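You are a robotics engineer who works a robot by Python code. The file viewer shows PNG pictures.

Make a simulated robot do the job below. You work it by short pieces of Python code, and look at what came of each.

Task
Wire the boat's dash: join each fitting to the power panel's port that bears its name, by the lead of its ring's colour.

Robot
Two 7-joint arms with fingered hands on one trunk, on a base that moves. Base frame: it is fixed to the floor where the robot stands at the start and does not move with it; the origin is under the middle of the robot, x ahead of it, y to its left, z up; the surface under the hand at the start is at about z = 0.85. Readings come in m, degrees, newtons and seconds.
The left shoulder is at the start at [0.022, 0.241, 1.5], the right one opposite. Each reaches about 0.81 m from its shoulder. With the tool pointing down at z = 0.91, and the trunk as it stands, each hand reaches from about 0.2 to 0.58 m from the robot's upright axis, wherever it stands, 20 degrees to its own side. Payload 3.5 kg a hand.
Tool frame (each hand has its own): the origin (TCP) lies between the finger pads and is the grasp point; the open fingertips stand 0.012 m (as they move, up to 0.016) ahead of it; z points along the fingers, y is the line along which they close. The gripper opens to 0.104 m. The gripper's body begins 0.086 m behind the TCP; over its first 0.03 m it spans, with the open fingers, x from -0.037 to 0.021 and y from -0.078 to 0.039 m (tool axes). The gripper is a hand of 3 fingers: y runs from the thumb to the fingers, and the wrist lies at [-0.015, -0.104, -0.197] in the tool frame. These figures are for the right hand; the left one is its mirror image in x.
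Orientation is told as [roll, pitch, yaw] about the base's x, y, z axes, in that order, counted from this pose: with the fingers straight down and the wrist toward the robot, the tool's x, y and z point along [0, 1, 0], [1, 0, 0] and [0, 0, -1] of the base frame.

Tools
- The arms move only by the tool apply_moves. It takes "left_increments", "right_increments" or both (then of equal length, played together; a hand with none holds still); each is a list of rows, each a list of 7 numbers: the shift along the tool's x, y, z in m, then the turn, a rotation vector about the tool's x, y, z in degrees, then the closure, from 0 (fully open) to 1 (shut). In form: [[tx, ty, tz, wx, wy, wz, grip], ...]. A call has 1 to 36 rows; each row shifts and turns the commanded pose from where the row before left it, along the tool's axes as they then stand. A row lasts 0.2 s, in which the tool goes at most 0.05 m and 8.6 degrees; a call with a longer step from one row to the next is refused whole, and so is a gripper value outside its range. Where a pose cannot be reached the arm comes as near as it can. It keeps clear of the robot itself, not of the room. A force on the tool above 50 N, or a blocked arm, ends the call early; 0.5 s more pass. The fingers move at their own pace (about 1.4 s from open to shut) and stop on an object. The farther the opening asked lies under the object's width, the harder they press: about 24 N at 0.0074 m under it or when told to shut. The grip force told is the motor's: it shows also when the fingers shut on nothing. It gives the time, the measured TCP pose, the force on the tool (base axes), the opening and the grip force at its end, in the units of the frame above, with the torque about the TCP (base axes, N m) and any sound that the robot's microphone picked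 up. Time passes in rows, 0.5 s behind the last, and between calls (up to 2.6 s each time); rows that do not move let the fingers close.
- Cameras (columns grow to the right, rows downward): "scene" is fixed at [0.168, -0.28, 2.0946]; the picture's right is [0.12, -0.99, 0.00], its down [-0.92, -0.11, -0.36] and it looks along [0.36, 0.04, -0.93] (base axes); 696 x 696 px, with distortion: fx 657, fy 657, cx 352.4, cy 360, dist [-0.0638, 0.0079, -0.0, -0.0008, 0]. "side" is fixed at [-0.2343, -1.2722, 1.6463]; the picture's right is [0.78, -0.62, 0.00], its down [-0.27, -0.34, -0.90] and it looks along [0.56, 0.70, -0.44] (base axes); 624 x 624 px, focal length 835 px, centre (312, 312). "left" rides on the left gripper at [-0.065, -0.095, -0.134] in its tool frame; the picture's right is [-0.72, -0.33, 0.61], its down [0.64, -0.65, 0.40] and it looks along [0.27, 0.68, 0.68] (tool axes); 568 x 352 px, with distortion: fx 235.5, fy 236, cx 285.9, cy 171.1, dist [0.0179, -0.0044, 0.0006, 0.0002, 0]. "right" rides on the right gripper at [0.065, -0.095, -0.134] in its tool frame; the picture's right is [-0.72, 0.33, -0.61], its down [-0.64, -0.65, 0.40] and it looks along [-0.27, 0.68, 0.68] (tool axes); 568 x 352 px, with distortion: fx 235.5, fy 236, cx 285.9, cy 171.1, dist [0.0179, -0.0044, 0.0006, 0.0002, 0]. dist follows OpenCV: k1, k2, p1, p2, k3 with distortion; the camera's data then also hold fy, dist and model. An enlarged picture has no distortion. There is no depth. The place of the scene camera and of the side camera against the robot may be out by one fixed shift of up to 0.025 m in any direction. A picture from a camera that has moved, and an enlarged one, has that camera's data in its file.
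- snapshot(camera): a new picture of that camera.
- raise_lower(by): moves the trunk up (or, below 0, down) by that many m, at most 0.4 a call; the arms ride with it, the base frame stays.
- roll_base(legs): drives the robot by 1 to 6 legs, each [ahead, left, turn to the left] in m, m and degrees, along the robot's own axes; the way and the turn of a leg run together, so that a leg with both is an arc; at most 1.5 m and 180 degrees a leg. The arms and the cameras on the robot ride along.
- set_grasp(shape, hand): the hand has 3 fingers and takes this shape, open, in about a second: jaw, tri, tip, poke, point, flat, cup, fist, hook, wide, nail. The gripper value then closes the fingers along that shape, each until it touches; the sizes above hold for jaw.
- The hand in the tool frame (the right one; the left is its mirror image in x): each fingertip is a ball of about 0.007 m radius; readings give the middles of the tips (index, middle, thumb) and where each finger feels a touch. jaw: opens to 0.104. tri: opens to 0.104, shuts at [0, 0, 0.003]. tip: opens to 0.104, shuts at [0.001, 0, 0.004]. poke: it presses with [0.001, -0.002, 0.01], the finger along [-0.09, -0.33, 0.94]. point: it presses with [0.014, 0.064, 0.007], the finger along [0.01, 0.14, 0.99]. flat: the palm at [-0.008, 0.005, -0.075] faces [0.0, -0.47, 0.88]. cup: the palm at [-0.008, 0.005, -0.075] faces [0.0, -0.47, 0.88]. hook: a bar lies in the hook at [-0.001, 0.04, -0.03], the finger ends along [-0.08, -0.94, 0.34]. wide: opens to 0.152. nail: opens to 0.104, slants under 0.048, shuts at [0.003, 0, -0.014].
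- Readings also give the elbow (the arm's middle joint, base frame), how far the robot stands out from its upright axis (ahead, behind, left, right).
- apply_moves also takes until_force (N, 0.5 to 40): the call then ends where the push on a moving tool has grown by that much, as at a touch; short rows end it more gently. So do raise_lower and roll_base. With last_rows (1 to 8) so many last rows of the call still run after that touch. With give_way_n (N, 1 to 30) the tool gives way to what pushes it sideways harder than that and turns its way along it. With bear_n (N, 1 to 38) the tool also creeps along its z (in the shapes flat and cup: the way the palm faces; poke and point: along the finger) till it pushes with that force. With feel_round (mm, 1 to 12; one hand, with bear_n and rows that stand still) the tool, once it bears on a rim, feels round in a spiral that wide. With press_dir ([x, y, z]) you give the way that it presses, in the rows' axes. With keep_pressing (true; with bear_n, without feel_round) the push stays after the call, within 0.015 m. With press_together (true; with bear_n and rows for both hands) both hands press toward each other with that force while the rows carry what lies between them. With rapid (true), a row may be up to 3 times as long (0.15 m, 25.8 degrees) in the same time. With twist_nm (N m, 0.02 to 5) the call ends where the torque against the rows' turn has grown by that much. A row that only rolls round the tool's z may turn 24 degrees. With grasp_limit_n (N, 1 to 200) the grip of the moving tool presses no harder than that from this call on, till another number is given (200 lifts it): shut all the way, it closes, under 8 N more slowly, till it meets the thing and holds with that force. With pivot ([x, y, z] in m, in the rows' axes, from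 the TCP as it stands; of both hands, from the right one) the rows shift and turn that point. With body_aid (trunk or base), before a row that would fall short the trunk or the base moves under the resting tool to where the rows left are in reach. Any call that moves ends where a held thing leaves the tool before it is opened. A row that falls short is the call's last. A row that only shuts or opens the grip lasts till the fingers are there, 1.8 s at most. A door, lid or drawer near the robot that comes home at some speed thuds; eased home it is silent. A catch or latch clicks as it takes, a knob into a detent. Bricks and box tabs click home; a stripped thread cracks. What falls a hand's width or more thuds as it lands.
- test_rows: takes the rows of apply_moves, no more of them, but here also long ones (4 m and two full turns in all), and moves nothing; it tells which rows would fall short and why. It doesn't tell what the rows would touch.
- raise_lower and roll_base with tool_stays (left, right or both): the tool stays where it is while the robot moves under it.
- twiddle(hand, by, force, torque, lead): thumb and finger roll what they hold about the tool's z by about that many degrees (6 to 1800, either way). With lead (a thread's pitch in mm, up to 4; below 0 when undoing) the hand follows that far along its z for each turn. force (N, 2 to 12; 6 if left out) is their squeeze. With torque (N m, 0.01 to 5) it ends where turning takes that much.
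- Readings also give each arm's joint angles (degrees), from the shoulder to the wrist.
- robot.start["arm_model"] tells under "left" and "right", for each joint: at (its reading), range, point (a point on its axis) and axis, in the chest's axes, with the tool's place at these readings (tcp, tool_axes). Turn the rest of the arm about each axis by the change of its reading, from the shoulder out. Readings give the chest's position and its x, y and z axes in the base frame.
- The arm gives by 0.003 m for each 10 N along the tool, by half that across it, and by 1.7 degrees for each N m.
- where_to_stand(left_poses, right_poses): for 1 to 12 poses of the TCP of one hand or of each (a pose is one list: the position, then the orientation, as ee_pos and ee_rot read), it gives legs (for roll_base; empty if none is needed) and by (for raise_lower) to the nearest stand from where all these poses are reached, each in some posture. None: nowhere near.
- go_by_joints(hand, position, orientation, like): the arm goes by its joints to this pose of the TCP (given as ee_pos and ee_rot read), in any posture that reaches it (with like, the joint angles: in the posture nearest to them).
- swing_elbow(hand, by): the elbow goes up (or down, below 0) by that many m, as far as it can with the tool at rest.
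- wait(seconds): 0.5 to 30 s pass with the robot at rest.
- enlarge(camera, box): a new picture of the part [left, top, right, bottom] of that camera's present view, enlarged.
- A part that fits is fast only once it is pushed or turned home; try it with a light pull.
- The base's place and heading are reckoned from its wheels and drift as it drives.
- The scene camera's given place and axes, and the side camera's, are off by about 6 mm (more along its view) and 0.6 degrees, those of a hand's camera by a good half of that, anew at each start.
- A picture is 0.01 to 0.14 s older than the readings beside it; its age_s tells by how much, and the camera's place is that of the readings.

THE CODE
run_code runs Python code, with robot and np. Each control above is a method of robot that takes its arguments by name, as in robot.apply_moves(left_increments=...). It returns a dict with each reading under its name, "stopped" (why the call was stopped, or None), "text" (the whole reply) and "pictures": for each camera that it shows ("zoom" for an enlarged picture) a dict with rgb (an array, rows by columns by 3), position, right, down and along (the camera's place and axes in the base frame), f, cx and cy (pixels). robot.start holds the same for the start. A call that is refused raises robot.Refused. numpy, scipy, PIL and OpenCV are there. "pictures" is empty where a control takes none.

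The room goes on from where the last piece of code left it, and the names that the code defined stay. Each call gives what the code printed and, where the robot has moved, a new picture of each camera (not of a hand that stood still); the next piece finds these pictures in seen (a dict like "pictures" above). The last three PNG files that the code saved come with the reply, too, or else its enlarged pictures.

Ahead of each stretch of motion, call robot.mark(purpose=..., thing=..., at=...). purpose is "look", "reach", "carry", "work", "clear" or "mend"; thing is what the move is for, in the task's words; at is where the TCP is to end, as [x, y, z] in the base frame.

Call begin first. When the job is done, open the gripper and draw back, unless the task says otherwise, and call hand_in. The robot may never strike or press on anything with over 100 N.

Request:
begin()

```text
The code runs in /workdir/runs/start0.
time: 0.0
left_ee_pos: [0.4753, -0.032, 1.391]
left_ee_rot: [0.0, 0.0, 0.1]
left_wrist_force: [0.2, -0.6, -0.9]
left_torque: [-0.01, -0.01, -0.01]
left_opening: 0.1034
left_grip_force: 0.1
left_shape: jaw
left_fingertips: [[-0.0062, 0.0583, 0.003], [0.011, 0.0596, 0.0041], [0.0002, -0.0597, 0.0018]]
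left_joint angles: [76.9, 0.4, -57.3, 92.9, 35.6, -112.2, 65.2]
left_elbow: [0.3193, 0.2176, 1.4461]
right_ee_pos: [0.3826, -0.4178, 1.3234]
right_ee_rot: [0.0, 0.0, 0.0]
right_wrist_force: [-0.1, -0.4, -0.5]
right_torque: [0.0, 0.02, 0.01]
right_opening: 0.1035
right_grip_force: 0.0
right_shape: jaw
right_fingertips: [[0.0059, 0.0577, 0.0034], [-0.0109, 0.0589, 0.0034], [0.0006, -0.0588, 0.0013]]
right_joint angles: [-11.2, 145.6, -25.7, 124.5, 25.7, -1.5, 112.4]
right_elbow: [0.0952, -0.4189, 1.7309]
trunk travel left (down, up): [-0.594, 0.16]
robot x, y, heading: [0.0011, 0.0006, -0.1]
stands out: [0.551, 0.24, 0.305, 0.498]
chest position: [0.0029, 0.0001, 1.5]
chest axes: [[1.0, 0.0, -0.0061], [0.0, 1.0, 0.0], [0.0061, 0.0, 1.0]]
at 0 s; pictures: scene, right, left, side
```

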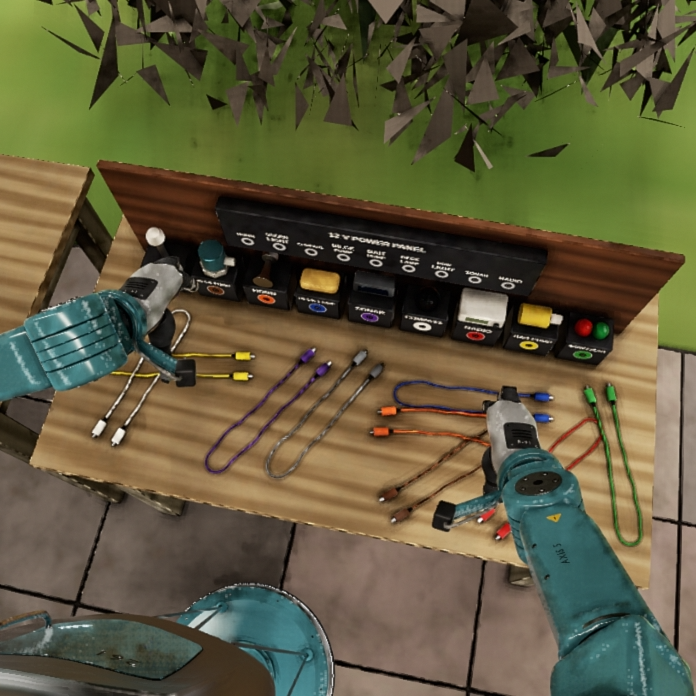

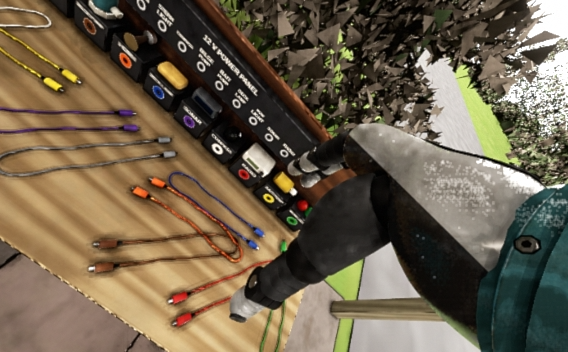

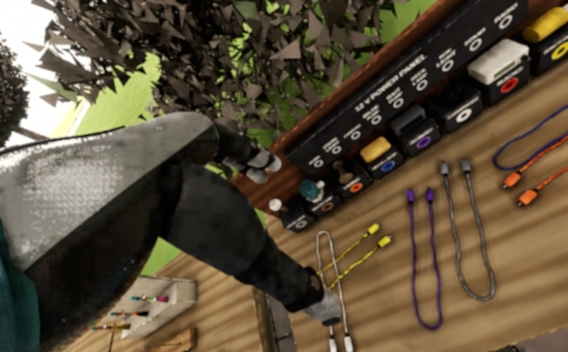

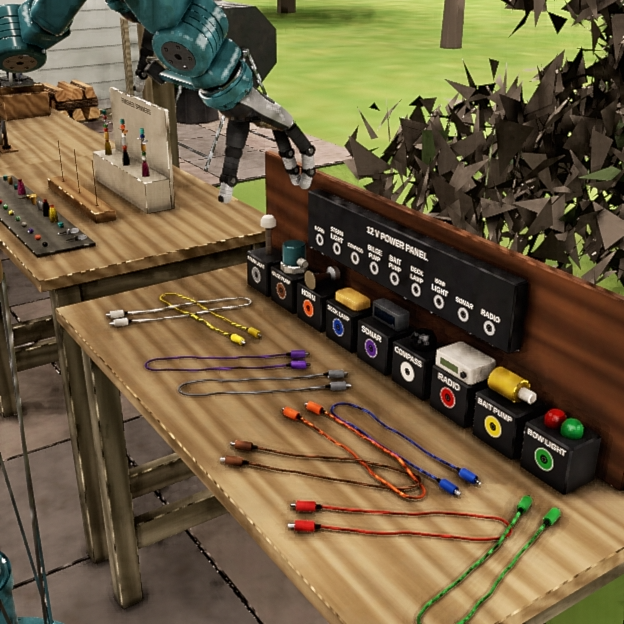

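```python
import numpy as np, cv2
from PIL import Image
print(robot.start.keys())
for k,v in robot.start['pictures'].items():
    print(k,{a:(b if a!='rgb' else b.shape) for a,b in v.items()})
print(robot.start['arm_model'])
a=robot.enlarge(camera='side',box=[240,170,450,380])
b=robot.enlarge(camera='side',box=[400,260,610,500])
c=robot.enlarge(camera='scene',box=[200,180,400,340])
print(a['text'])
print({k:(v if k!='rgb' else v.shape) for k,v in a['pictures']['zoom'].items()})
```

```text
dict_keys(['stopped', 'text', 'time', 'left_ee_pos', 'left_ee_rot', 'left_wrist_force', 'left_torque', 'left_opening', 'left_grip_force', 'left_shape', 'left_fingertips', 'left_joint angles', 'left_elbow', 'right_ee_pos', 'right_ee_rot', 'right_wrist_force', 'right_torque', 'right_opening', 'right_grip_force', 'right_shape', 'right_fingertips', 'right_joint angles', 'right_elbow', 'trunk travel left (down, up)', 'robot x, y, heading', 'stands out', 'chest position', 'chest axes', 'pictures', 'arm_model'])
scene {'position': array([ 0.168 , -0.28  ,  2.0946]), 'right': array([ 0.1234, -0.9924,  0.    ]), 'down': array([-0.9245, -0.1149, -0.3633]), 'along': array([ 0.3605,  0.0448, -0.9317]), 'f': 657.0, 'cx': 352.4, 'cy': 360.0, 'fy': 657.0, 'dist': array([-0.0638,  0.0079, -0.    , -0.0008,  0.    ]), 'model': 'radial', 'age_s': 0.106, 'rgb': (696, 696, 3)}
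right {'position': array([ 0.2872, -0.3533,  1.4576]), 'right': array([ 0.3258, -0.7183,  0.6147]), 'down': array([-0.6536, -0.641 , -0.4025]), 'along': array([ 0.6831, -0.2706, -0.6784]), 'f': 235.5, 'cx': 285.9, 'cy': 171.1, 'fy': 236.0, 'dist': array([ 0.0179, -0.0044,  0.0006,  0.0002,  0.    ]), 'model': 'radial', 'age_s': 0.094, 'rgb': (352, 568, 3)}
left {'position': array([ 0.3795, -0.0969,  1.5262]), 'right': array([-0.3293, -0.7173, -0.614 ]), 'down': array([-0.6515,  0.6433, -0.4022]), 'along': array([ 0.6835,  0.2676, -0.6791]), 'f': 235.5, 'cx': 285.9, 'cy': 171.1, 'fy': 236.0, 'dist': array([ 0.0179, -0.0044,  0.0006,  0.0002,  0.    ]), 'model': 'radial', 'age_s': 0.093, 'rgb': (352, 568, 3)}
side {'position': array([-0.2343, -1.2722,  1.6463]), 'right': array([ 0.7808, -0.6248,  0.    ]), 'down': array([-0.2721, -0.3401, -0.9002]), 'along': array([ 0.5624,  0.7028, -0.4356]), 'f': 835.2, 'cx': 312.0, 'cy': 312.0, 'age_s': 0.105, 'rgb': (624, 624, 3)}
{'left': {'at': [76.94, 0.44, -57.28, 92.88, 35.63, -112.21, 65.23], 'range': [[-66.0, 170.0], [-23.0, 147.0], [-147.0, 147.0], [2.0, 144.0], [-164.0, 164.0], [-115.0, 115.0], [-172.0, 172.0]], 'point': [[0.02, 0.1735, 0.0], [0.02, 0.2405, 0.0], [0.1081, 0.2412, -0.0204], [0.3175, 0.2187, -0.0531], [0.3527, 0.1428, -0.0111], [0.3677, -0.0164, 0.0904], [0.4011, -0.0164, 0.0466]], 'axis': [[0.0, -1.0, 0.0], [0.226, 0.0, 0.9741], [-0.9741, -0.0077, 0.226], [-0.1861, -0.5405, -0.8205], [-0.0793, 0.8406, -0.5358], [-0.7218, -0.4192, -0.5508], [-0.6066, -0.0001, 0.795]], 'slides': [False, False, False, False, False, False, False], 'tcp': [0.4733, -0.0314, -0.1063], 'tool_axes': [[-0.0002, 1.0, 0.0], [1.0, 0.0002, 0.006], [0.006, 0.0, -1.0]]}, 'right': {'at': [-11.19, 145.65, -25.74, 124.49, 25.65, -1.49, 112.4], 'range':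 [[-66.0, 170.0], [-23.0, 147.0], [-147.0, 147.0], [2.0, 144.0], [-164.0, 164.0], [-115.0, 115.0], [-172.0, 172.0]], 'point': [[0.02, -0.1735, 0.0], [0.02, -0.2405, 0.0], [0.0345, -0.2916, 0.0733], [0.0923, -0.421, 0.2323], [0.163, -0.4381, 0.1734], [0.2763, -0.4335, 0.0218], [0.3097, -0.4335, -0.0219]], 'axis': [[0.0, -1.0, 0.0], [-0.981, 0.0, 0.1941], [0.1602, -0.5643, 0.8099], [0.5246, 0.7437, 0.4144], [0.5985, 0.0241, -0.8008], [0.735, 0.3812, 0.5608], [0.6065, 0.0, -0.795]], 'slides': [False, False, False, False, False, False, False], 'tcp': [0.382, -0.4184, -0.1748], 'tool_axes': [[-0.0001, 1.0, 0.0], [1.0, 0.0001, 0.0059], [0.0059, 0.0, -1.0]]}}
2.97 times; it has an f, cx and cy of its own
{'position': array([-0.2343, -1.2722,  1.6463]), 'right': array([ 0.7808, -0.6248,  0.    ]), 'down': array([-0.2721, -0.3401, -0.9002]), 'along': array([ 0.5624,  0.7028, -0.4356]), 'f': 2481.7, 'cx': 213.9, 'cy': 421.9, 'age_s': 0.105, 'rgb': (624, 624, 3)}
at 0 s; pictures: 002_zoom.png, 003_zoom.png, 004_zoom.png
```

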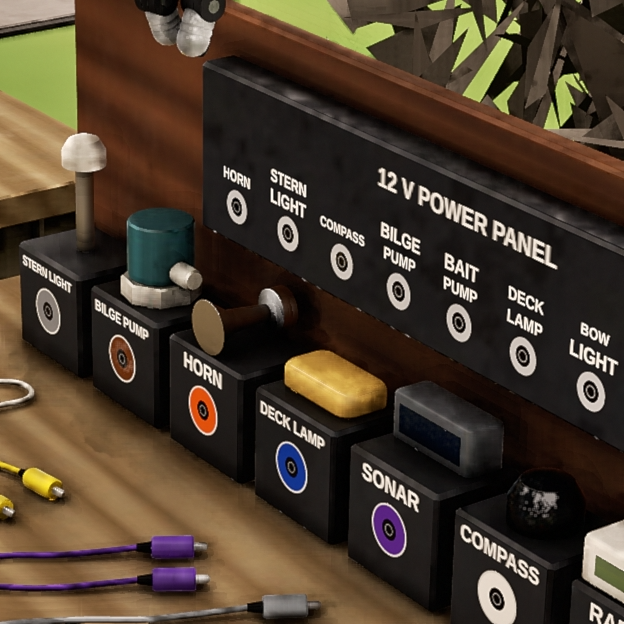

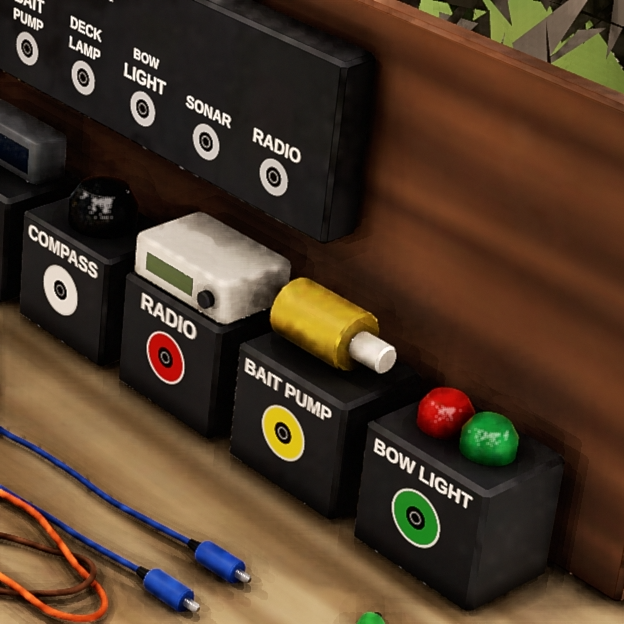

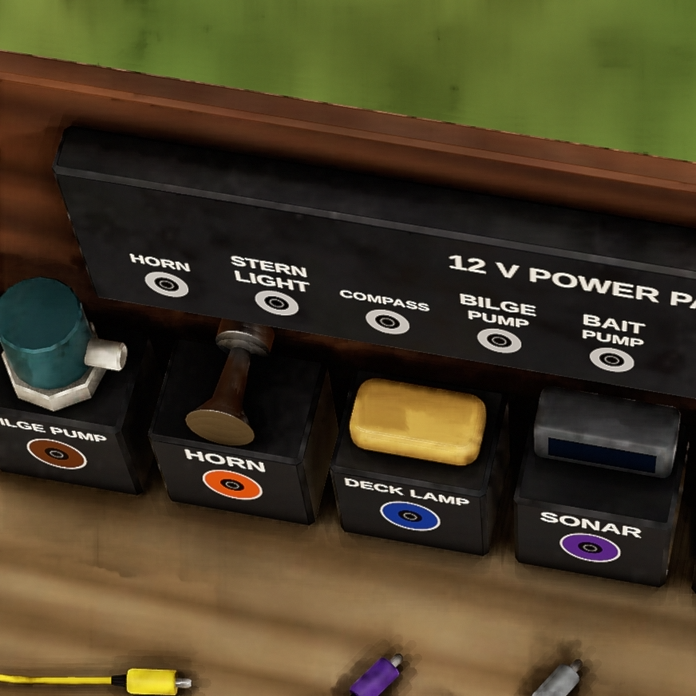

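```python
Z={}
def zoom(cam,box,name=None,save=False):
    r=robot.enlarge(camera=cam,box=box)
    p=r['pictures']['zoom']
    if name: Z[name]=p
    return p
Z['side_a']=a['pictures']['zoom'];Z['side_b']=b['pictures']['zoom'];Z['scene_c']=c['pictures']['zoom']
zoom('scene',[350,350,660,570],'s_r')
zoom('scene',[70,290,400,500],'s_l')
zoom('side',[200,370,600,624],'d_r')
```

```text
at 0 s; pictures: 005_zoom.png, 006_zoom.png, 007_zoom.png
```

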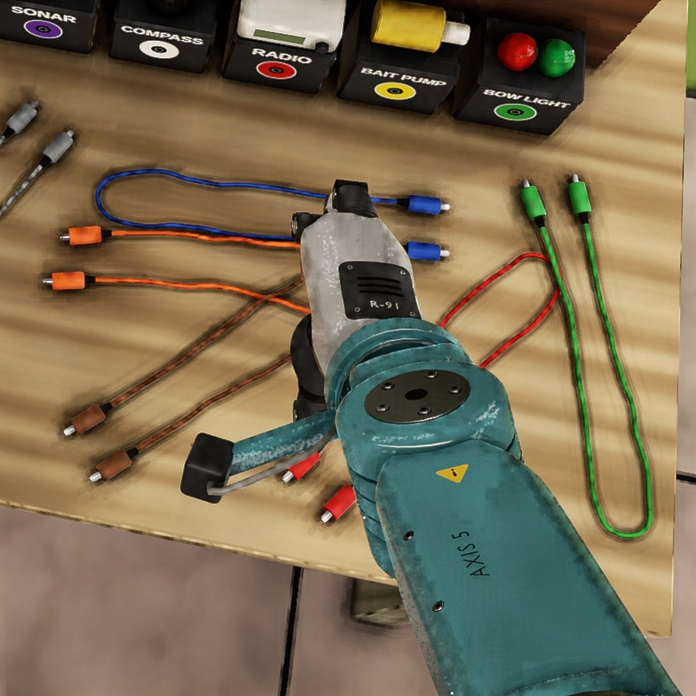

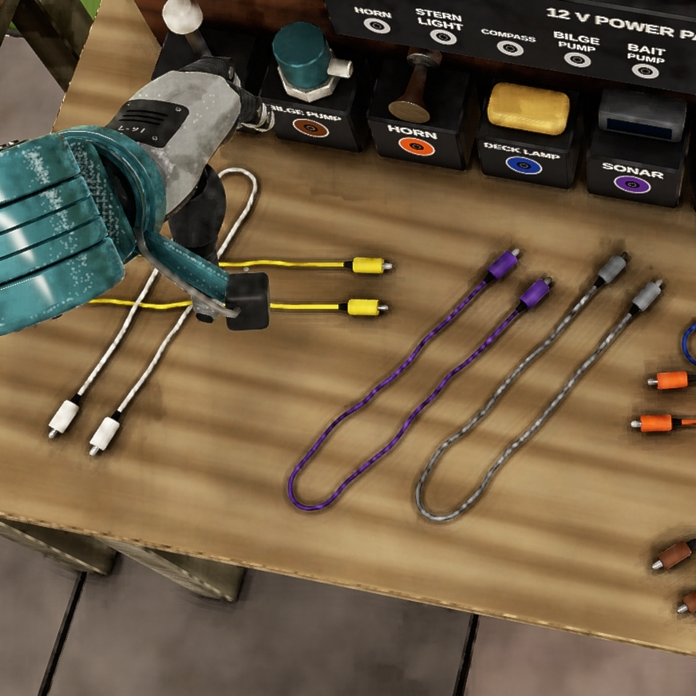

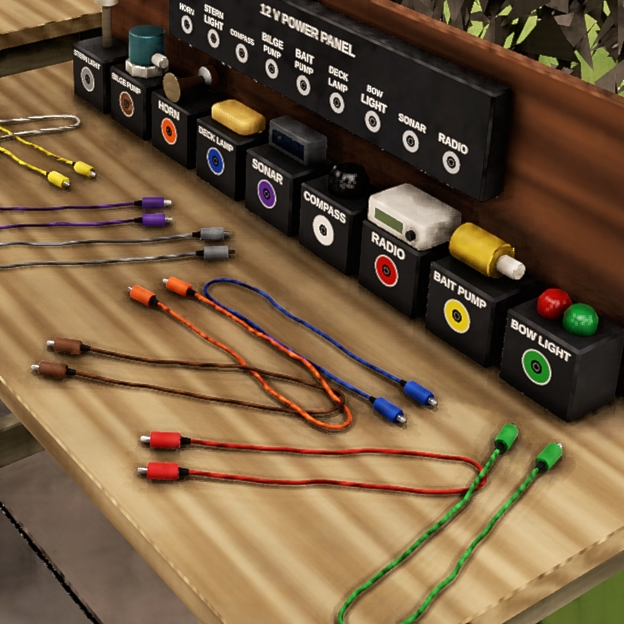

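```python
zoom('side',[90,260,370,420],'d_l')
zoom('scene',[390,220,630,400],'s_pr')
zoom('side',[420,440,560,560],'d_plugs')
```

```text
at 0 s; pictures: 008_zoom.png, 009_zoom.png, 010_zoom.png
```

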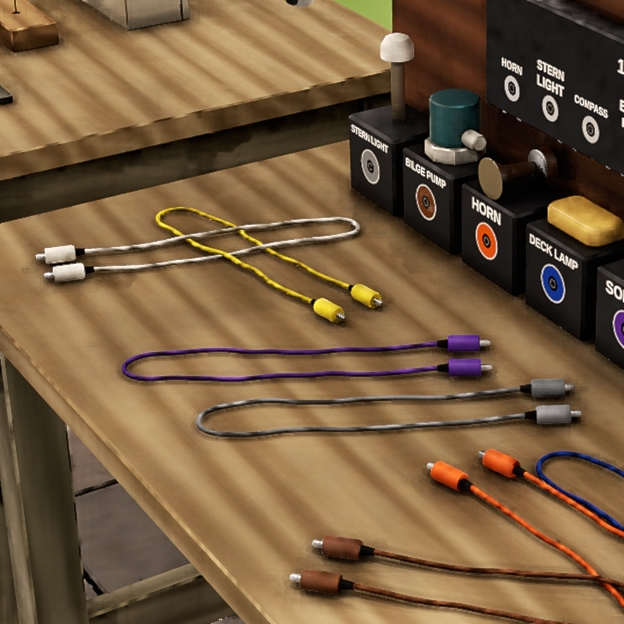

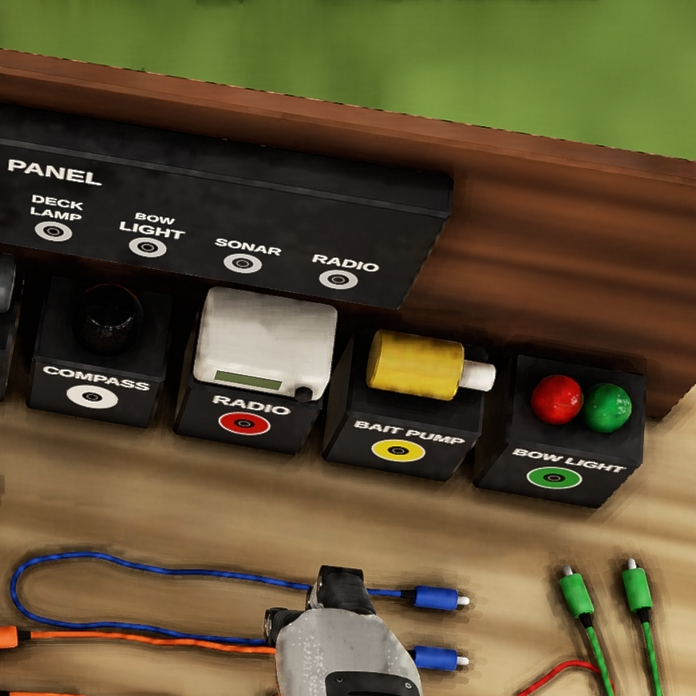

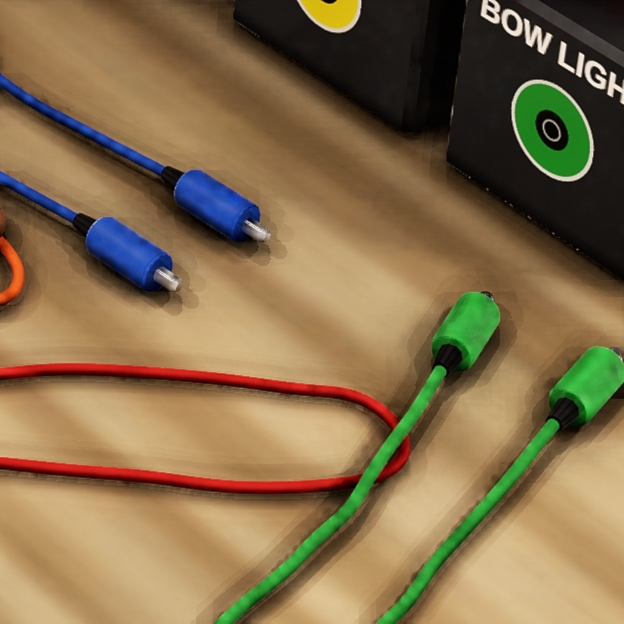

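```python
from scipy.spatial.transform import Rotation as Rot
from scipy.optimize import least_squares
def Kof(p): return np.array([[p['f'],0,p['cx']],[0,p.get('fy',p['f']),p['cy']],[0,0,1.]])
def Rof(p):
    M=np.array([p['right'],p['down'],p['along']],float)
    u,s,vt=np.linalg.svd(M); return u@vt
def ray(p,u,v):
    K=Kof(p)
    if 'dist' in p and p['dist'] is not None:
        x=cv2.undistortPoints(np.array([[[u,v]]],float),K,np.array(p['dist'],float))[0,0]
    else: x=[(u-K[0,2])/K[0,0],(v-K[1,2])/K[1,1]]
    d=Rof(p).T@np.array([x[0],x[1],1.]); return np.array(p['position'],float),d/np.linalg.norm(d)
def proj(p,P):
    P=np.atleast_2d(np.array(P,float))
    c=(P-np.array(p['position']))@Rof(p).T
    d=np.array(p['dist'],float) if 'dist' in p and p['dist'] is not None else np.zeros(5)
    uv,_=cv2.projectPoints(c.reshape(-1,1,3),np.zeros(3),np.zeros(3),Kof(p),d)
    uv=uv.reshape(-1,2)
    return uv[0] if len(uv)==1 else uv
def tri(rays):
    A=np.zeros((3,3));b=np.zeros(3)
    for o,d in rays:
        M=np.eye(3)-np.outer(d,d);A+=M;b+=M@o
    P=np.linalg.solve(A,b)
    return P,[float(np.linalg.norm(np.cross(P-o,d))) for o,d in rays]
def onz(p,u,v,z):
    o,d=ray(p,u,v); return o+d*(z-o[2])/d[2]
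def onx(p,u,v,x):
    o,d=ray(p,u,v); return o+d*(x-o[0])/d[0]
np.set_printoptions(precision=4,suppress=True,linewidth=160)
S0=robot.start['pictures']
fit_scene=[None,(216,289),(266,298),(317,308),(370,317),(422,326),(475,336),(529,345),(582,354)]
fit_side=[(256,273),(281,291),(308,309),(338,327),(371,348),(408,372),(447,398),(493,427),(544,459)]
pan_scene=[(248,241),(279,246),(311,252),(343,257),(376,263),(409,268),(441,274),(474,279),(508,285)]
pan_side=[(320,240),(337,248),(355,258),(374,268),(394,279),(416,290),(439,302),(463,314),(489,328)]
for a_,b_ in list(zip(fit_scene,fit_side))+list(zip(pan_scene,pan_side)):
    if a_ is None: continue
    print(tri([ray(S0['scene'],*a_),ray(S0['side'],*b_)]))
```

```text
(array([0.7569, 0.0766, 0.8881]), [0.0006741643187189845, 0.000674164318719249])
(array([ 0.7495, -0.0291,  0.8862]), [0.0001660592520110253, 0.0001660592520112204])
(array([ 0.7393, -0.1371,  0.8892]), [0.001207689057926354, 0.0012076890579264443])
(array([ 0.731 , -0.2459,  0.8904]), [0.0001172488552533158, 0.00011724885525332853])
(array([ 0.7254, -0.352 ,  0.8875]), [1.4218970470926568e-05, 1.4218970471063757e-05])
(array([ 0.7152, -0.4589,  0.8882]), [0.0012075532232690316, 0.001207553223269378])
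(array([ 0.7084, -0.5672,  0.8884]), [0.0018974901126235647, 0.001897490112623301])
(array([ 0.7019, -0.6735,  0.8883]), [0.0022398356341744446, 0.002239835634174656])
(array([ 0.8011, -0.0028,  1.0203]), [0.0015559517177184499, 0.001555951717718414])
(array([ 0.7963, -0.0634,  1.0222]), [0.0015793145500287964, 0.0015793145500289292])
(array([ 0.7912, -0.125 ,  1.0211]), [0.0013974872473940234, 0.0013974872473940649])
(array([ 0.7874, -0.1857,  1.0209]), [0.0007343359316013058, 0.0007343359316012622])
(array([ 0.7817, -0.2481,  1.0208]), [0.00010042913174384962, 0.00010042913174375303])
(array([ 0.7781, -0.31  ,  1.0212]), [0.00031230707175917624, 0.0003123070717590462])
(array([ 0.7741, -0.3704,  1.0202]), [0.00020854608606058178, 0.00020854608606017455])
(array([ 0.7699, -0.4313,  1.0215]), [0.0005697233841945764, 0.0005697233841949049])
(array([ 0.7646, -0.4941,  1.0216]), [0.0012897746328657878, 0.0012897746328657028])
at 0 s; pictures: none, as the robot has not moved
```

```python
zoom('side',[130,0,340,210],'d_hand')
zoom('side',[275,475,379,579],'d_red')
zoom('scene',[200,320,316,436],'s_yp')
```

```text
at 0 s; pictures: 011_zoom.png, 012_zoom.png, 013_zoom.png
```

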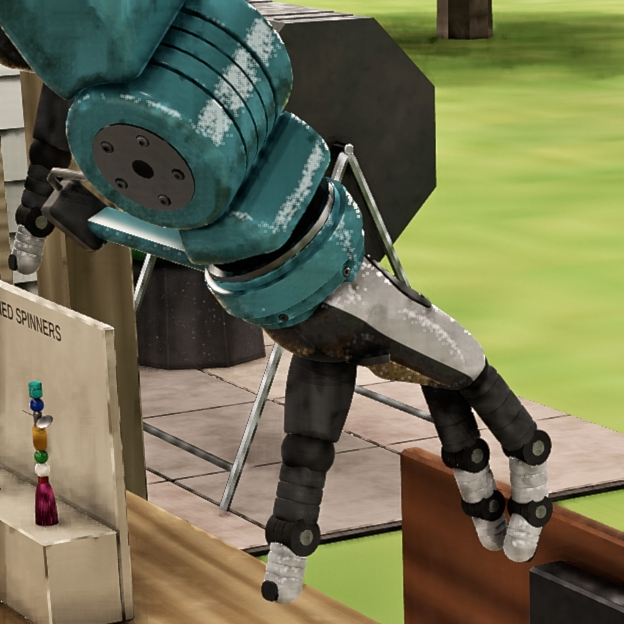

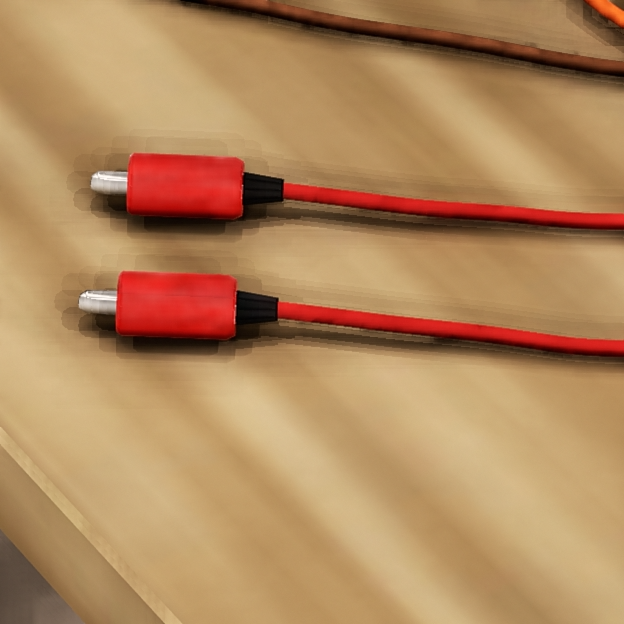

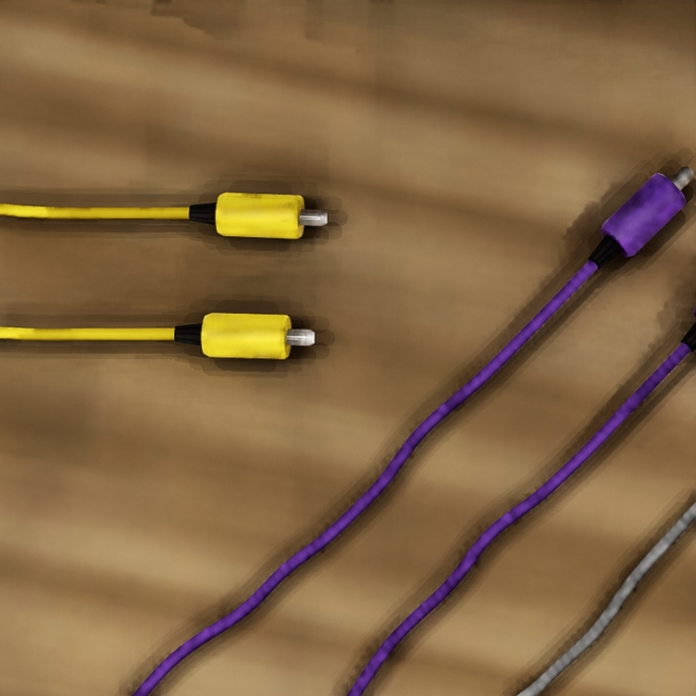

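```python
def zoom_at(cam,P,half=None,name=None,base=None):
    base=base if base is not None else cur[cam]
    u,v=proj(base,P)
    H,W=base['rgb'].shape[:2]
    if half is None: half=W/12
    hw=half;hh=half*H/W
    u=min(max(u,hw),W-hw);v=min(max(v,hh),H-hh)
    return zoom(cam,[int(round(u-hw)),int(round(v-hh)),int(round(u+hw)),int(round(v+hh))],name)
cur=dict(S0)
p=zoom('side',[440,465,492,517]);print(p['f'],p['rgb'].shape)
p=zoom('side',[520,435,572,487])
p=zoom_at('right',[0.73,-0.25,0.888]);print(p['f'],p['rgb'].shape,p['cx'],p['cy'],p.keys())
```

```text
10022.1 (624, 624, 3)
1419.9 (351, 568, 3) 886.3 446.4 dict_keys(['position', 'right', 'down', 'along', 'f', 'cx', 'cy', 'age_s', 'rgb'])
at 0 s; pictures: 014_zoom.png, 015_zoom.png, 016_zoom.png
```

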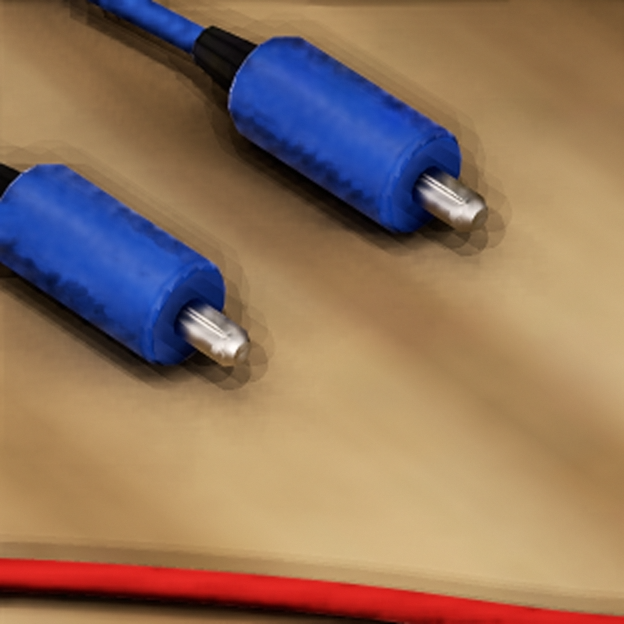

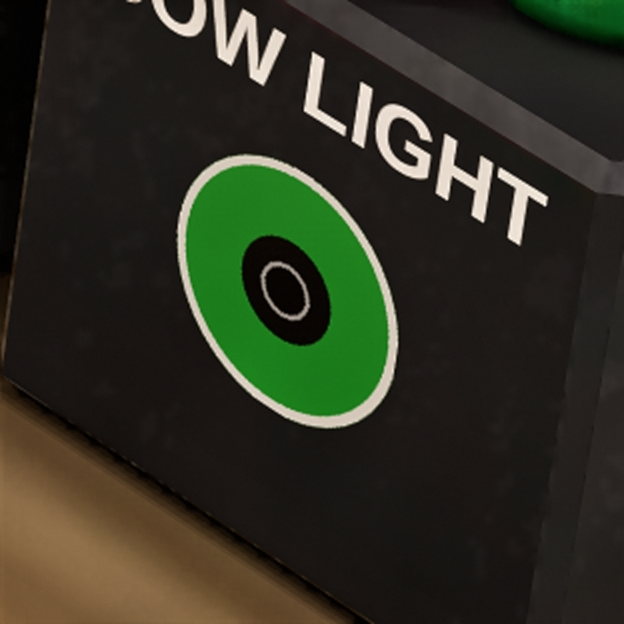

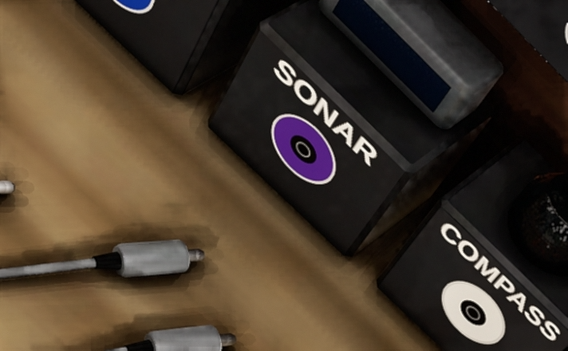

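```python
import os,glob
FIT=['STERN','BILGE','HORN','DECK','SONAR','COMPASS','RADIO','BAIT','BOW']
PAN=['HORN','STERN','COMPASS','BILGE','BAIT','DECK','BOW','SONAR','RADIO']
COL=dict(STERN='grey',BILGE='brown',HORN='orange',DECK='blue',SONAR='purple',COMPASS='white',RADIO='red',BAIT='yellow',BOW='green')
yaw0=np.radians(-4.3)
nD=np.array([np.cos(yaw0),np.sin(yaw0),0]); tD=np.array([-np.sin(yaw0),np.cos(yaw0),0]); ez=np.array([0,0,1.])
SK={}
for i,n in enumerate(FIT): SK['F'+n]=np.array([0.7325,-0.2450,0.8885])+tD*0.1075*(4-i)
for i,n in enumerate(PAN): SK['P'+n]=np.array([0.7825,-0.2478,1.021])+tD*0.0615*(4-i)
def rectify(p,C,e1,e2,half=0.03,res=0.0002):
    n=int(round(2*half/res)); g=(np.arange(n)-(n-1)/2)*res
    A,B=np.meshgrid(g,g)
    P=C+A.reshape(-1,1)*e1+B.reshape(-1,1)*e2
    uv=proj(p,P).astype(np.float32).reshape(n,n,2)
    return cv2.remap(p['rgb'],uv[...,0]-PIXOFF,uv[...,1]-PIXOFF,cv2.INTER_LINEAR)
PIXOFF=0.5
ims={}
for cam in ['scene','side','right','left']:
    row=[]
    for k in SK:
        p=zoom_at(cam,SK[k]); ims[cam,k]=p
        row.append(cv2.resize(rectify(p,SK[k],-tD,-ez,half=0.04),(150,150),interpolation=cv2.INTER_AREA))
    ims[cam]=np.vstack([np.hstack(row[:9]),np.hstack(row[9:])])
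Image.fromarray(np.vstack([ims[c] for c in ['scene','side','right','left']])).save('m.png')
```

```text
at 0 s; pictures: m.png
```

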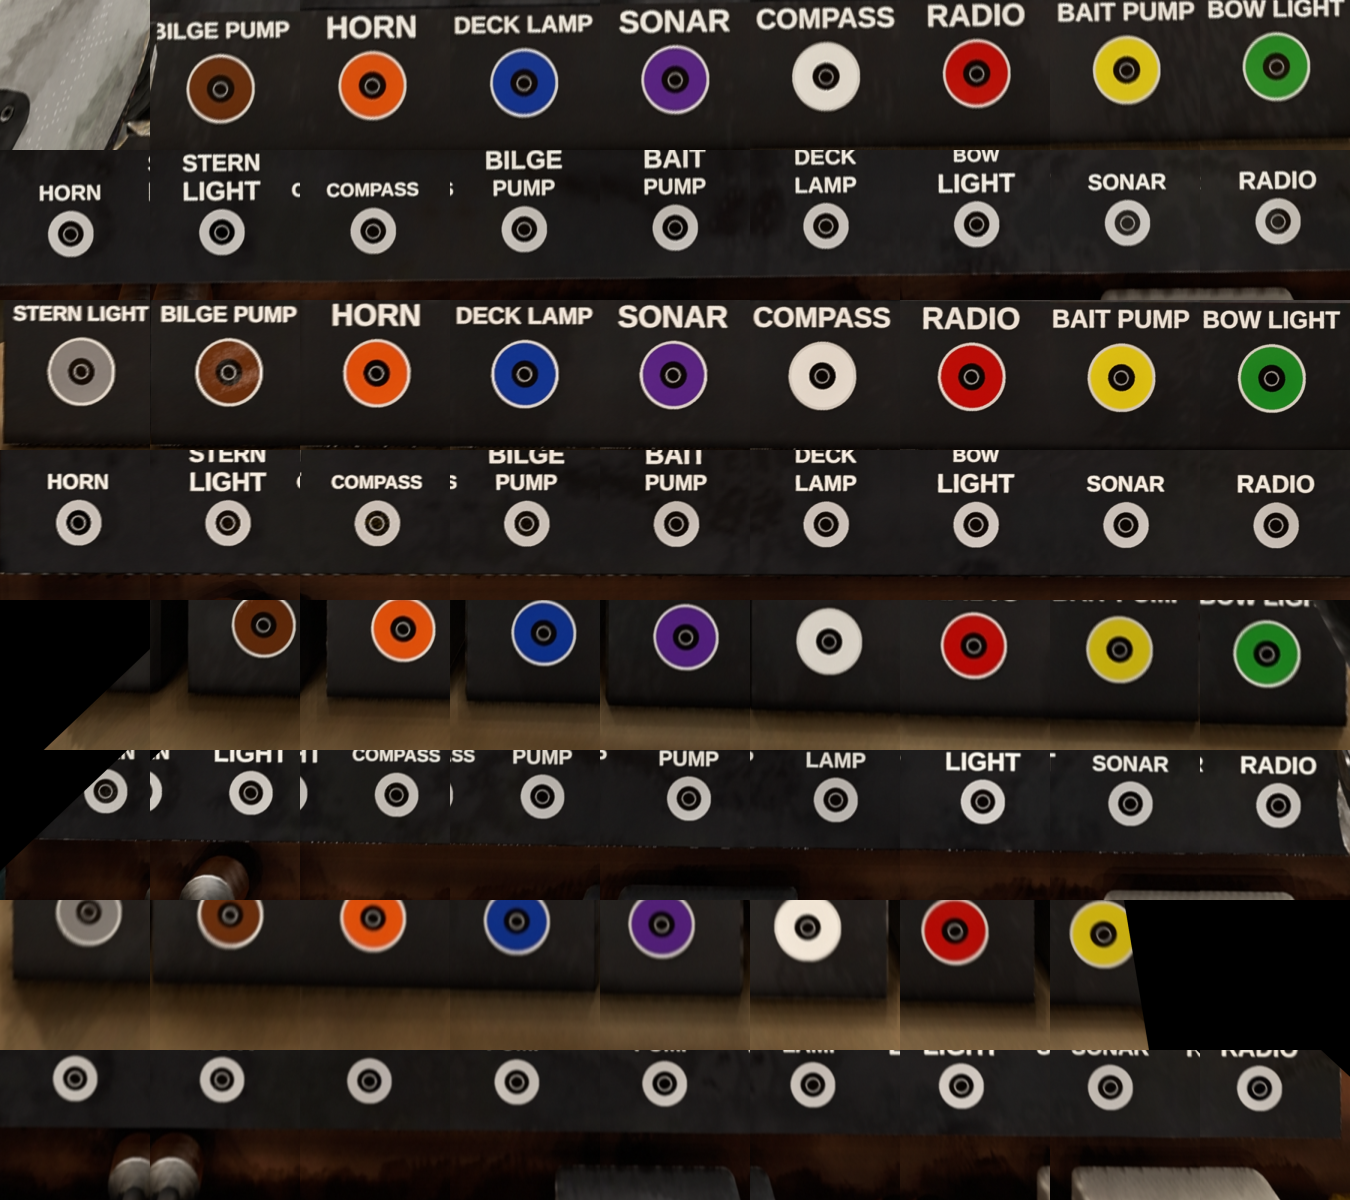

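```python
from scipy import ndimage as ndi
RO={'F':0.018,'P':0.012}
def find_ring(p,C,kind,half=0.05,search=0.035,res=0.0002,n=None,t=None,dbg=False,minfrac=0.45):
    t=tD if t is None else t
    im=rectify(p,C,-t,-ez,half=half,res=res).astype(np.float32)
    g=im.min(axis=2)*0.5+im.max(axis=2)*0.5
    gs=ndi.gaussian_filter(g,1.5)
    gy,gx=np.gradient(gs)
    R=RO[kind]/res; N=g.shape[0]
    k=int(R*1.15)+2; yy,xx=np.mgrid[-k:k+1,-k:k+1]; rr=np.hypot(xx,yy)+1e-6
    w=np.exp(-0.5*((rr-R)/(0.03*R))**2)
    mag=np.hypot(gx,gy)+3
    sc=cv2.filter2D(gx/mag,-1,(-w*xx/rr).astype(np.float32))+cv2.filter2D(gy/mag,-1,(-w*yy/rr).astype(np.float32))
    Y,X=np.mgrid[:N,:N]; sc[np.hypot(X-(N-1)/2,Y-(N-1)/2)>search/res]=-1e9
    cy,cx=np.unravel_index(np.argmax(sc),sc.shape); c=np.array([cx,cy],float)
    th=np.linspace(0,2*np.pi,120,endpoint=False)
    for it in range(3):
        wd=[0.13,0.09,0.06][it]
        rs=np.linspace(R*(1-wd),R*(1+wd),41)
        xs=c[0]+np.outer(np.cos(th),rs); ys=c[1]+np.outer(np.sin(th),rs)
        pr=ndi.map_coordinates(gs,[ys,xs],order=1)
        dr=-np.gradient(pr,axis=1)/(rs[1]-rs[0]); j=dr.argmax(1); st=dr.max(1)
        ok=(st>max(4,0.3*np.percentile(st,80)))&(j>0)&(j<40)
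        if ok.sum()<20: return None
        r=rs[j][ok]; a=th[ok]
        px=c[0]+r*np.cos(a); py=c[1]+r*np.sin(a)
        f=lambda q:np.hypot(px-q[0],py-q[1])-q[2]
        s=least_squares(f,[c[0],c[1],R],loss='cauchy',f_scale=0.7); c=s.x[:2]; R=s.x[2]
    inl=(np.abs(f(s.x))<1.5).sum()/120
    P=C+(c[0]-(N-1)/2)*res*(-t)+(c[1]-(N-1)/2)*res*(-ez)
    if inl<minfrac: return None
    return dict(P=P,R=R*res,inl=inl)
OBS=[]
for cam in ['scene','side','right','left']:
    for k in SK:
        r=find_ring(ims[cam,k],SK[k],k[0],half=0.06,search=0.036)
        if r and r['inl']>0.7:
            p=ims[cam,k]; o=np.array(p['position']); d=r['P']-o; d/=np.linalg.norm(d)
            OBS.append(dict(cam=cam,key=k,o=o,d=d,Rc=Rof(p),ep=0))
        print(cam,k,None if r is None else (np.round((r['P']-SK[k])*1000,1),round(r['R']*1000,2),round(r['inl'],2)))
```

```text
scene FSTERN None
scene FBILGE (array([ 0.2,  2.3, -7.4]), np.float64(18.29), np.float64(1.0))
scene FHORN (array([ 0.1,  1.3, -5.6]), np.float64(18.25), np.float64(1.0))
scene FDECK (array([ 0. ,  0.4, -4.2]), np.float64(18.24), np.float64(1.0))
scene FSONAR (array([-0. , -0.2, -2.6]), np.float64(18.21), np.float64(1.0))
scene FCOMPASS (array([-0. , -0.7, -0.9]), np.float64(18.23), np.float64(0.99))
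scene FRADIO (array([-0.1, -1. ,  0.8]), np.float64(18.17), np.float64(1.0))
scene FBAIT (array([-0.1, -1. ,  2.6]), np.float64(18.17), np.float64(0.98))
scene FBOW (array([-0.1, -0.8,  4.5]), np.float64(18.1), np.float64(0.99))
scene PHORN (array([ 0.2,  2.2, -4.8]), np.float64(12.2), np.float64(1.0))
scene PSTERN (array([ 0.1,  1.6, -3.9]), np.float64(12.19), np.float64(1.0))
scene PCOMPASS (array([ 0.1,  0.9, -3.2]), np.float64(12.2), np.float64(1.0))
scene PBILGE (array([ 0. ,  0.3, -2.3]), np.float64(12.17), np.float64(1.0))
scene PBAIT (array([-0. , -0.2, -1.5]), np.float64(12.17), np.float64(1.0))
scene PDECK (array([-0. , -0.6, -0.6]), np.float64(12.15), np.float64(1.0))
scene PBOW (array([-0.1, -1. ,  0.4]), np.float64(12.15), np.float64(1.0))
scene PSONAR (array([-0.1, -1.4,  1.1]), np.float64(12.14), np.float64(1.0))
scene PRADIO (array([-0.1, -1.7,  1.9]), np.float64(12.14), np.float64(1.0))
side FSTERN (array([-0.3, -3.5,  1.7]), np.float64(18.07), np.float64(0.97))
side FBILGE (array([-0.2, -2.2,  1.4]), np.float64(18.06), np.float64(0.98))
side FHORN (array([-0.1, -1. ,  0.9]), np.float64(18.09), np.float64(1.0))
side FDECK (array([-0. , -0. ,  0.4]), np.float64(18.09), np.float64(0.97))
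side FSONAR (array([ 0.1,  0.7, -0.1]), np.float64(18.11), np.float64(0.98))
side FCOMPASS (array([ 0.1,  1.3, -0.5]), np.float64(18.17), np.float64(1.0))
side FRADIO (array([ 0.1,  1.7, -1. ]), np.float64(18.15), np.float64(1.0))
side FBAIT (array([ 0.1,  1.8, -1.5]), np.float64(18.19), np.float64(1.0))
side FBOW (array([ 0.1,  1.6, -1.9]), np.float64(18.19), np.float64(1.0))
side PHORN (array([-0.2, -2.1,  1.2]), np.float64(12.11), np.float64(1.0))
side PSTERN (array([-0.1, -1.7,  1. ]), np.float64(12.12), np.float64(1.0))
side PCOMPASS (array([-0.1, -1.3,  0.8]), np.float64(12.12), np.float64(1.0))
side PBILGE (array([-0.1, -1.1,  0.6]), np.float64(12.13), np.float64(1.0))
side PBAIT (array([-0.1, -0.8,  0.5]), np.float64(12.14), np.float64(1.0))
side PDECK (array([-0.1, -0.7,  0.3]), np.float64(12.13), np.float64(1.0))
side PBOW (array([-0. , -0.6,  0.1]), np.float64(12.14), np.float64(1.0))
side PSONAR (array([-0. , -0.6, -0.1]), np.float64(12.15), np.float64(1.0))
side PRADIO (array([-0.1, -0.7, -0.3]), np.float64(12.15), np.float64(1.0))
right FSTERN None
right FBILGE (array([ -1.6, -20.7,  26.6]), np.float64(17.22), np.float64(0.97))
right FHORN (array([ -1.1, -15.1,  24.5]), np.float64(17.34), np.float64(0.97))
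right FDECK (array([ -0.8, -10.1,  22.4]), np.float64(17.36), np.float64(0.98))
right FSONAR (array([-0.4, -5.9, 20.1]), np.float64(17.49), np.float64(0.99))
right FCOMPASS (array([-0.2, -2.3, 17.8]), np.float64(17.62), np.float64(1.0))
right FRADIO (array([ 0. ,  0.5, 15.6]), np.float64(17.67), np.float64(1.0))
right FBAIT (array([ 0.2,  2.9, 13.5]), np.float64(17.78), np.float64(0.99))
right FBOW (array([ 0.3,  4.3, 11.2]), np.float64(17.89), np.float64(0.9))
right PHORN (array([ -1.2, -16.4,  17.9]), np.float64(11.58), np.float64(0.74))
right PSTERN (array([ -1. , -13.9,  17.1]), np.float64(11.64), np.float64(1.0))
right PCOMPASS (array([ -0.9, -11.6,  16.1]), np.float64(11.67), np.float64(1.0))
right PBILGE (array([-0.7, -9.4, 15.1]), np.float64(11.69), np.float64(1.0))
right PBAIT (array([-0.6, -7.5, 14.1]), np.float64(11.73), np.float64(1.0))
right PDECK (array([-0.4, -5.8, 13.3]), np.float64(11.76), np.float64(1.0))
right PBOW (array([-0.3, -4.3, 12.4]), np.float64(11.8), np.float64(1.0))
right PSONAR (array([-0.2, -3. , 11.3]), np.float64(11.83), np.float64(1.0))
right PRADIO (array([-0.1, -1.9, 10.4]), np.float64(11.85), np.float64(1.0))
left FSTERN (array([-0.6, -7.5, 33.5]), np.float64(17.8), np.float64(0.78))
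left FBILGE (array([-0.2, -2.9, 32.1]), np.float64(17.83), np.float64(0.82))
left FHORN (array([ 0.1,  0.9, 30.3]), np.float64(17.85), np.float64(0.93))
left FDECK (array([ 0.3,  4.3, 28.7]), np.float64(17.88), np.float64(0.84))
left FSONAR (array([ 0.5,  7. , 26.9]), np.float64(17.89), np.float64(0.89))
left FCOMPASS (array([ 0.7,  9.2, 25.3]), np.float64(17.94), np.float64(0.91))
left FRADIO (array([ 0.8, 10.6, 23.4]), np.float64(18.06), np.float64(0.82))
left FBAIT (array([ 0.8, 11.1, 21.8]), np.float64(18.3), np.float64(0.65))
left FBOW None
left PHORN (array([-0. , -0.2, 24.7]), np.float64(11.92), np.float64(1.0))
left PSTERN (array([ 0.1,  1.5, 24.1]), np.float64(11.93), np.float64(1.0))
left PCOMPASS (array([ 0.2,  2.9, 23.4]), np.float64(11.94), np.float64(1.0))
left PBILGE (array([ 0.3,  4.3, 22.9]), np.float64(11.94), np.float64(1.0))
left PBAIT (array([ 0.4,  5.4, 22. ]), np.float64(11.98), np.float64(1.0))
left PDECK (array([ 0.5,  6.4, 21.4]), np.float64(12.0), np.float64(1.0))
left PBOW (array([ 0.5,  7.2, 20.7]), np.float64(12.02), np.float64(1.0))
left PSONAR (array([ 0.6,  7.7, 20. ]), np.float64(12.04), np.float64(1.0))
left PRADIO (array([ 0.6,  8.2, 19.5]), np.float64(12.03), np.float64(1.0))
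at 0 s; pictures: none, as the robot has not moved
```

```python
# parameter blocks: name -> (initial, sigma or None)
from collections import OrderedDict
PB=OrderedDict()
PB['dash']=([0.72,-0.245,0.8885,yaw0],[.05,.05,.05,.1])
PB['geo']=([0.1075,0.0615,0.05,0.0,0.1325],[.01,.01,.02,.02,.02])
PB['common']=([0,0,0],[.014]*3)
for c_ in ['scene','side']: PB[c_]=([0]*6,[.004,.004,.006]+[np.radians(.45)]*3)
for c_ in ['right','left']: PB[c_]=([0]*6,[.0022,.0022,.003]+[np.radians(.25)]*3)
EST={k:np.array(v[0],float) for k,v in PB.items()}
def sock(k,E=None):
    E=E or EST
    x,y,z,a=E['dash']; pf,pp,dn,dt,dz=E['geo']
    n=np.array([np.cos(a),np.sin(a),0]);t=np.array([-np.sin(a),np.cos(a),0]);C=np.array([x,y,z])
    if k[0]=='F': return C+t*pf*(4-FIT.index(k[1:]))
    return C+t*(dt+pp*(4-PAN.index(k[1:])))+n*dn+ez*dz
def epT(ep,E=None):
    # reckoned frame of epoch ep -> world (start frame)
    E=E or EST
    if ep==0: return np.eye(3),np.zeros(3)
    q=E['ep%d'%ep]; c=EPC[ep]
    R=Rot.from_rotvec([0,0,q[2]]).as_matrix()
    return R,c-R@c+np.array([q[0],q[1],0])
EPC={}; EP=0
def campose(cam,o,Rc,ep,E=None):
    E=E or EST
    q=E[cam]
    o2=o+Rc.T@q[:3]; R2=Rot.from_rotvec(q[3:]).as_matrix()@Rc
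    if cam in('scene','side'): return o2+E['common'],R2
    R,t=epT(ep,E)
    return R@o2+t,R2@R.T
def fix(p,cam,ep=None):
    o,R=campose(cam,np.array(p['position'],float),Rof(p),EP if ep is None else ep)
    q=dict(p);q.update(position=o,right=R[0],down=R[1],along=R[2],cam=cam,raw=p);return q
EXTRA=[]
def solve(verbose=True,free=None):
    names=[k for k in PB if free is None or k in free]; sizes=[len(PB[k][0]) for k in names]
    def unpack(x):
        E=dict(EST);i=0
        for k,s in zip(names,sizes): E[k]=x[i:i+s];i+=s
        return E
    groups={}
    for ob in OBS: groups.setdefault((ob['cam'],ob['ep'],tuple(np.round(ob['o'],5)),tuple(np.round(ob['Rc'].ravel(),4))),[]).append(ob)
    glist=list(groups.values())
    def res(x,split=False):
        E=unpack(x); r=[]; SKs={k:sock(k,E) for k in SK}
        per=[]
        for g in glist:
            ob=g[0]; o,R=campose(ob['cam'],ob['o'],ob['Rc'],ob['ep'],E)
            P=np.array([SKs[b['key']] for b in g]); v=(P-o)@R.T; L=np.linalg.norm(v,axis=1,keepdims=True)
            dc=np.array([b['Rc']@b['d'] for b in g])
            e=np.cross(v,dc)
            hand=ob['cam'] in('left','right')
            sg=0.00025 if not hand else 0.0004*np.sqrt(max(1,len(g)/3))
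            r.append((e/sg).ravel()); per.append((ob['cam'],ob['ep'],len(g),np.sqrt((e**2).sum(1).mean())*1000))
        for f in EXTRA: r.append(np.atleast_1d(f(E)))
        for k in names: r.append((E[k]-np.array(PB[k][0]))/np.array(PB[k][1]))
        return per if split else np.concatenate(r)
    x0=np.concatenate([EST[k] for k in names])
    s=least_squares(res,x0,x_scale=np.concatenate([PB[k][1] for k in names]),loss='soft_l1',f_scale=3)
    EST.update(unpack(s.x))
    cov=np.linalg.inv(s.jac.T@s.jac); sd=unpack(np.sqrt(np.diag(cov)))
    if verbose:
        for k in names: print(k,np.round(EST[k]*1000,1),'+-',np.round(sd[k]*1000,1))
        print([(a,b,c,round(d,2)) for a,b,c,d in res(s.x,True)][-12:])
solve()
print(np.degrees(EST['dash'][3]))
```

```text
dash [ 745.  -243.6  893.4  -84.2] +- [3.6 2.2 4.2 2.8]
geo [107.8  61.9  50.3   0.  132.7] +- [0.6 0.3 0.6 0.2 0.8]
common [11.1  1.4  2.1] +- [5.3 4.6 4.8]
scene [ -0.6  -1.6  -2.4  -1.7   0.5 -14.8] +- [3.6 3.5 4.2 3.7 1.9 2.6]
side [ 0.3  1.5  0.2 -2.7 -0.8 -1. ] +- [3.4 3.6 4.9 2.2 3.  3.3]
right [ 0.1 -1.2 -5.7 -3.4  0.1  5.1] +- [1.9 2.  2.5 3.1 2.9 2.2]
left [ 2.4 -0.4  3.3  0.3 -0.9 -0.1] +- [2.1 1.9 2.5 3.2 2.9 2.3]
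[('scene', 0, 17, np.float64(0.06)), ('side', 0, 18, np.float64(0.03)), ('right', 0, 17, np.float64(0.19)), ('left', 0, 16, np.float64(0.18))]
-4.825910372070286
at 0 s; pictures: none, as the robot has not moved
```

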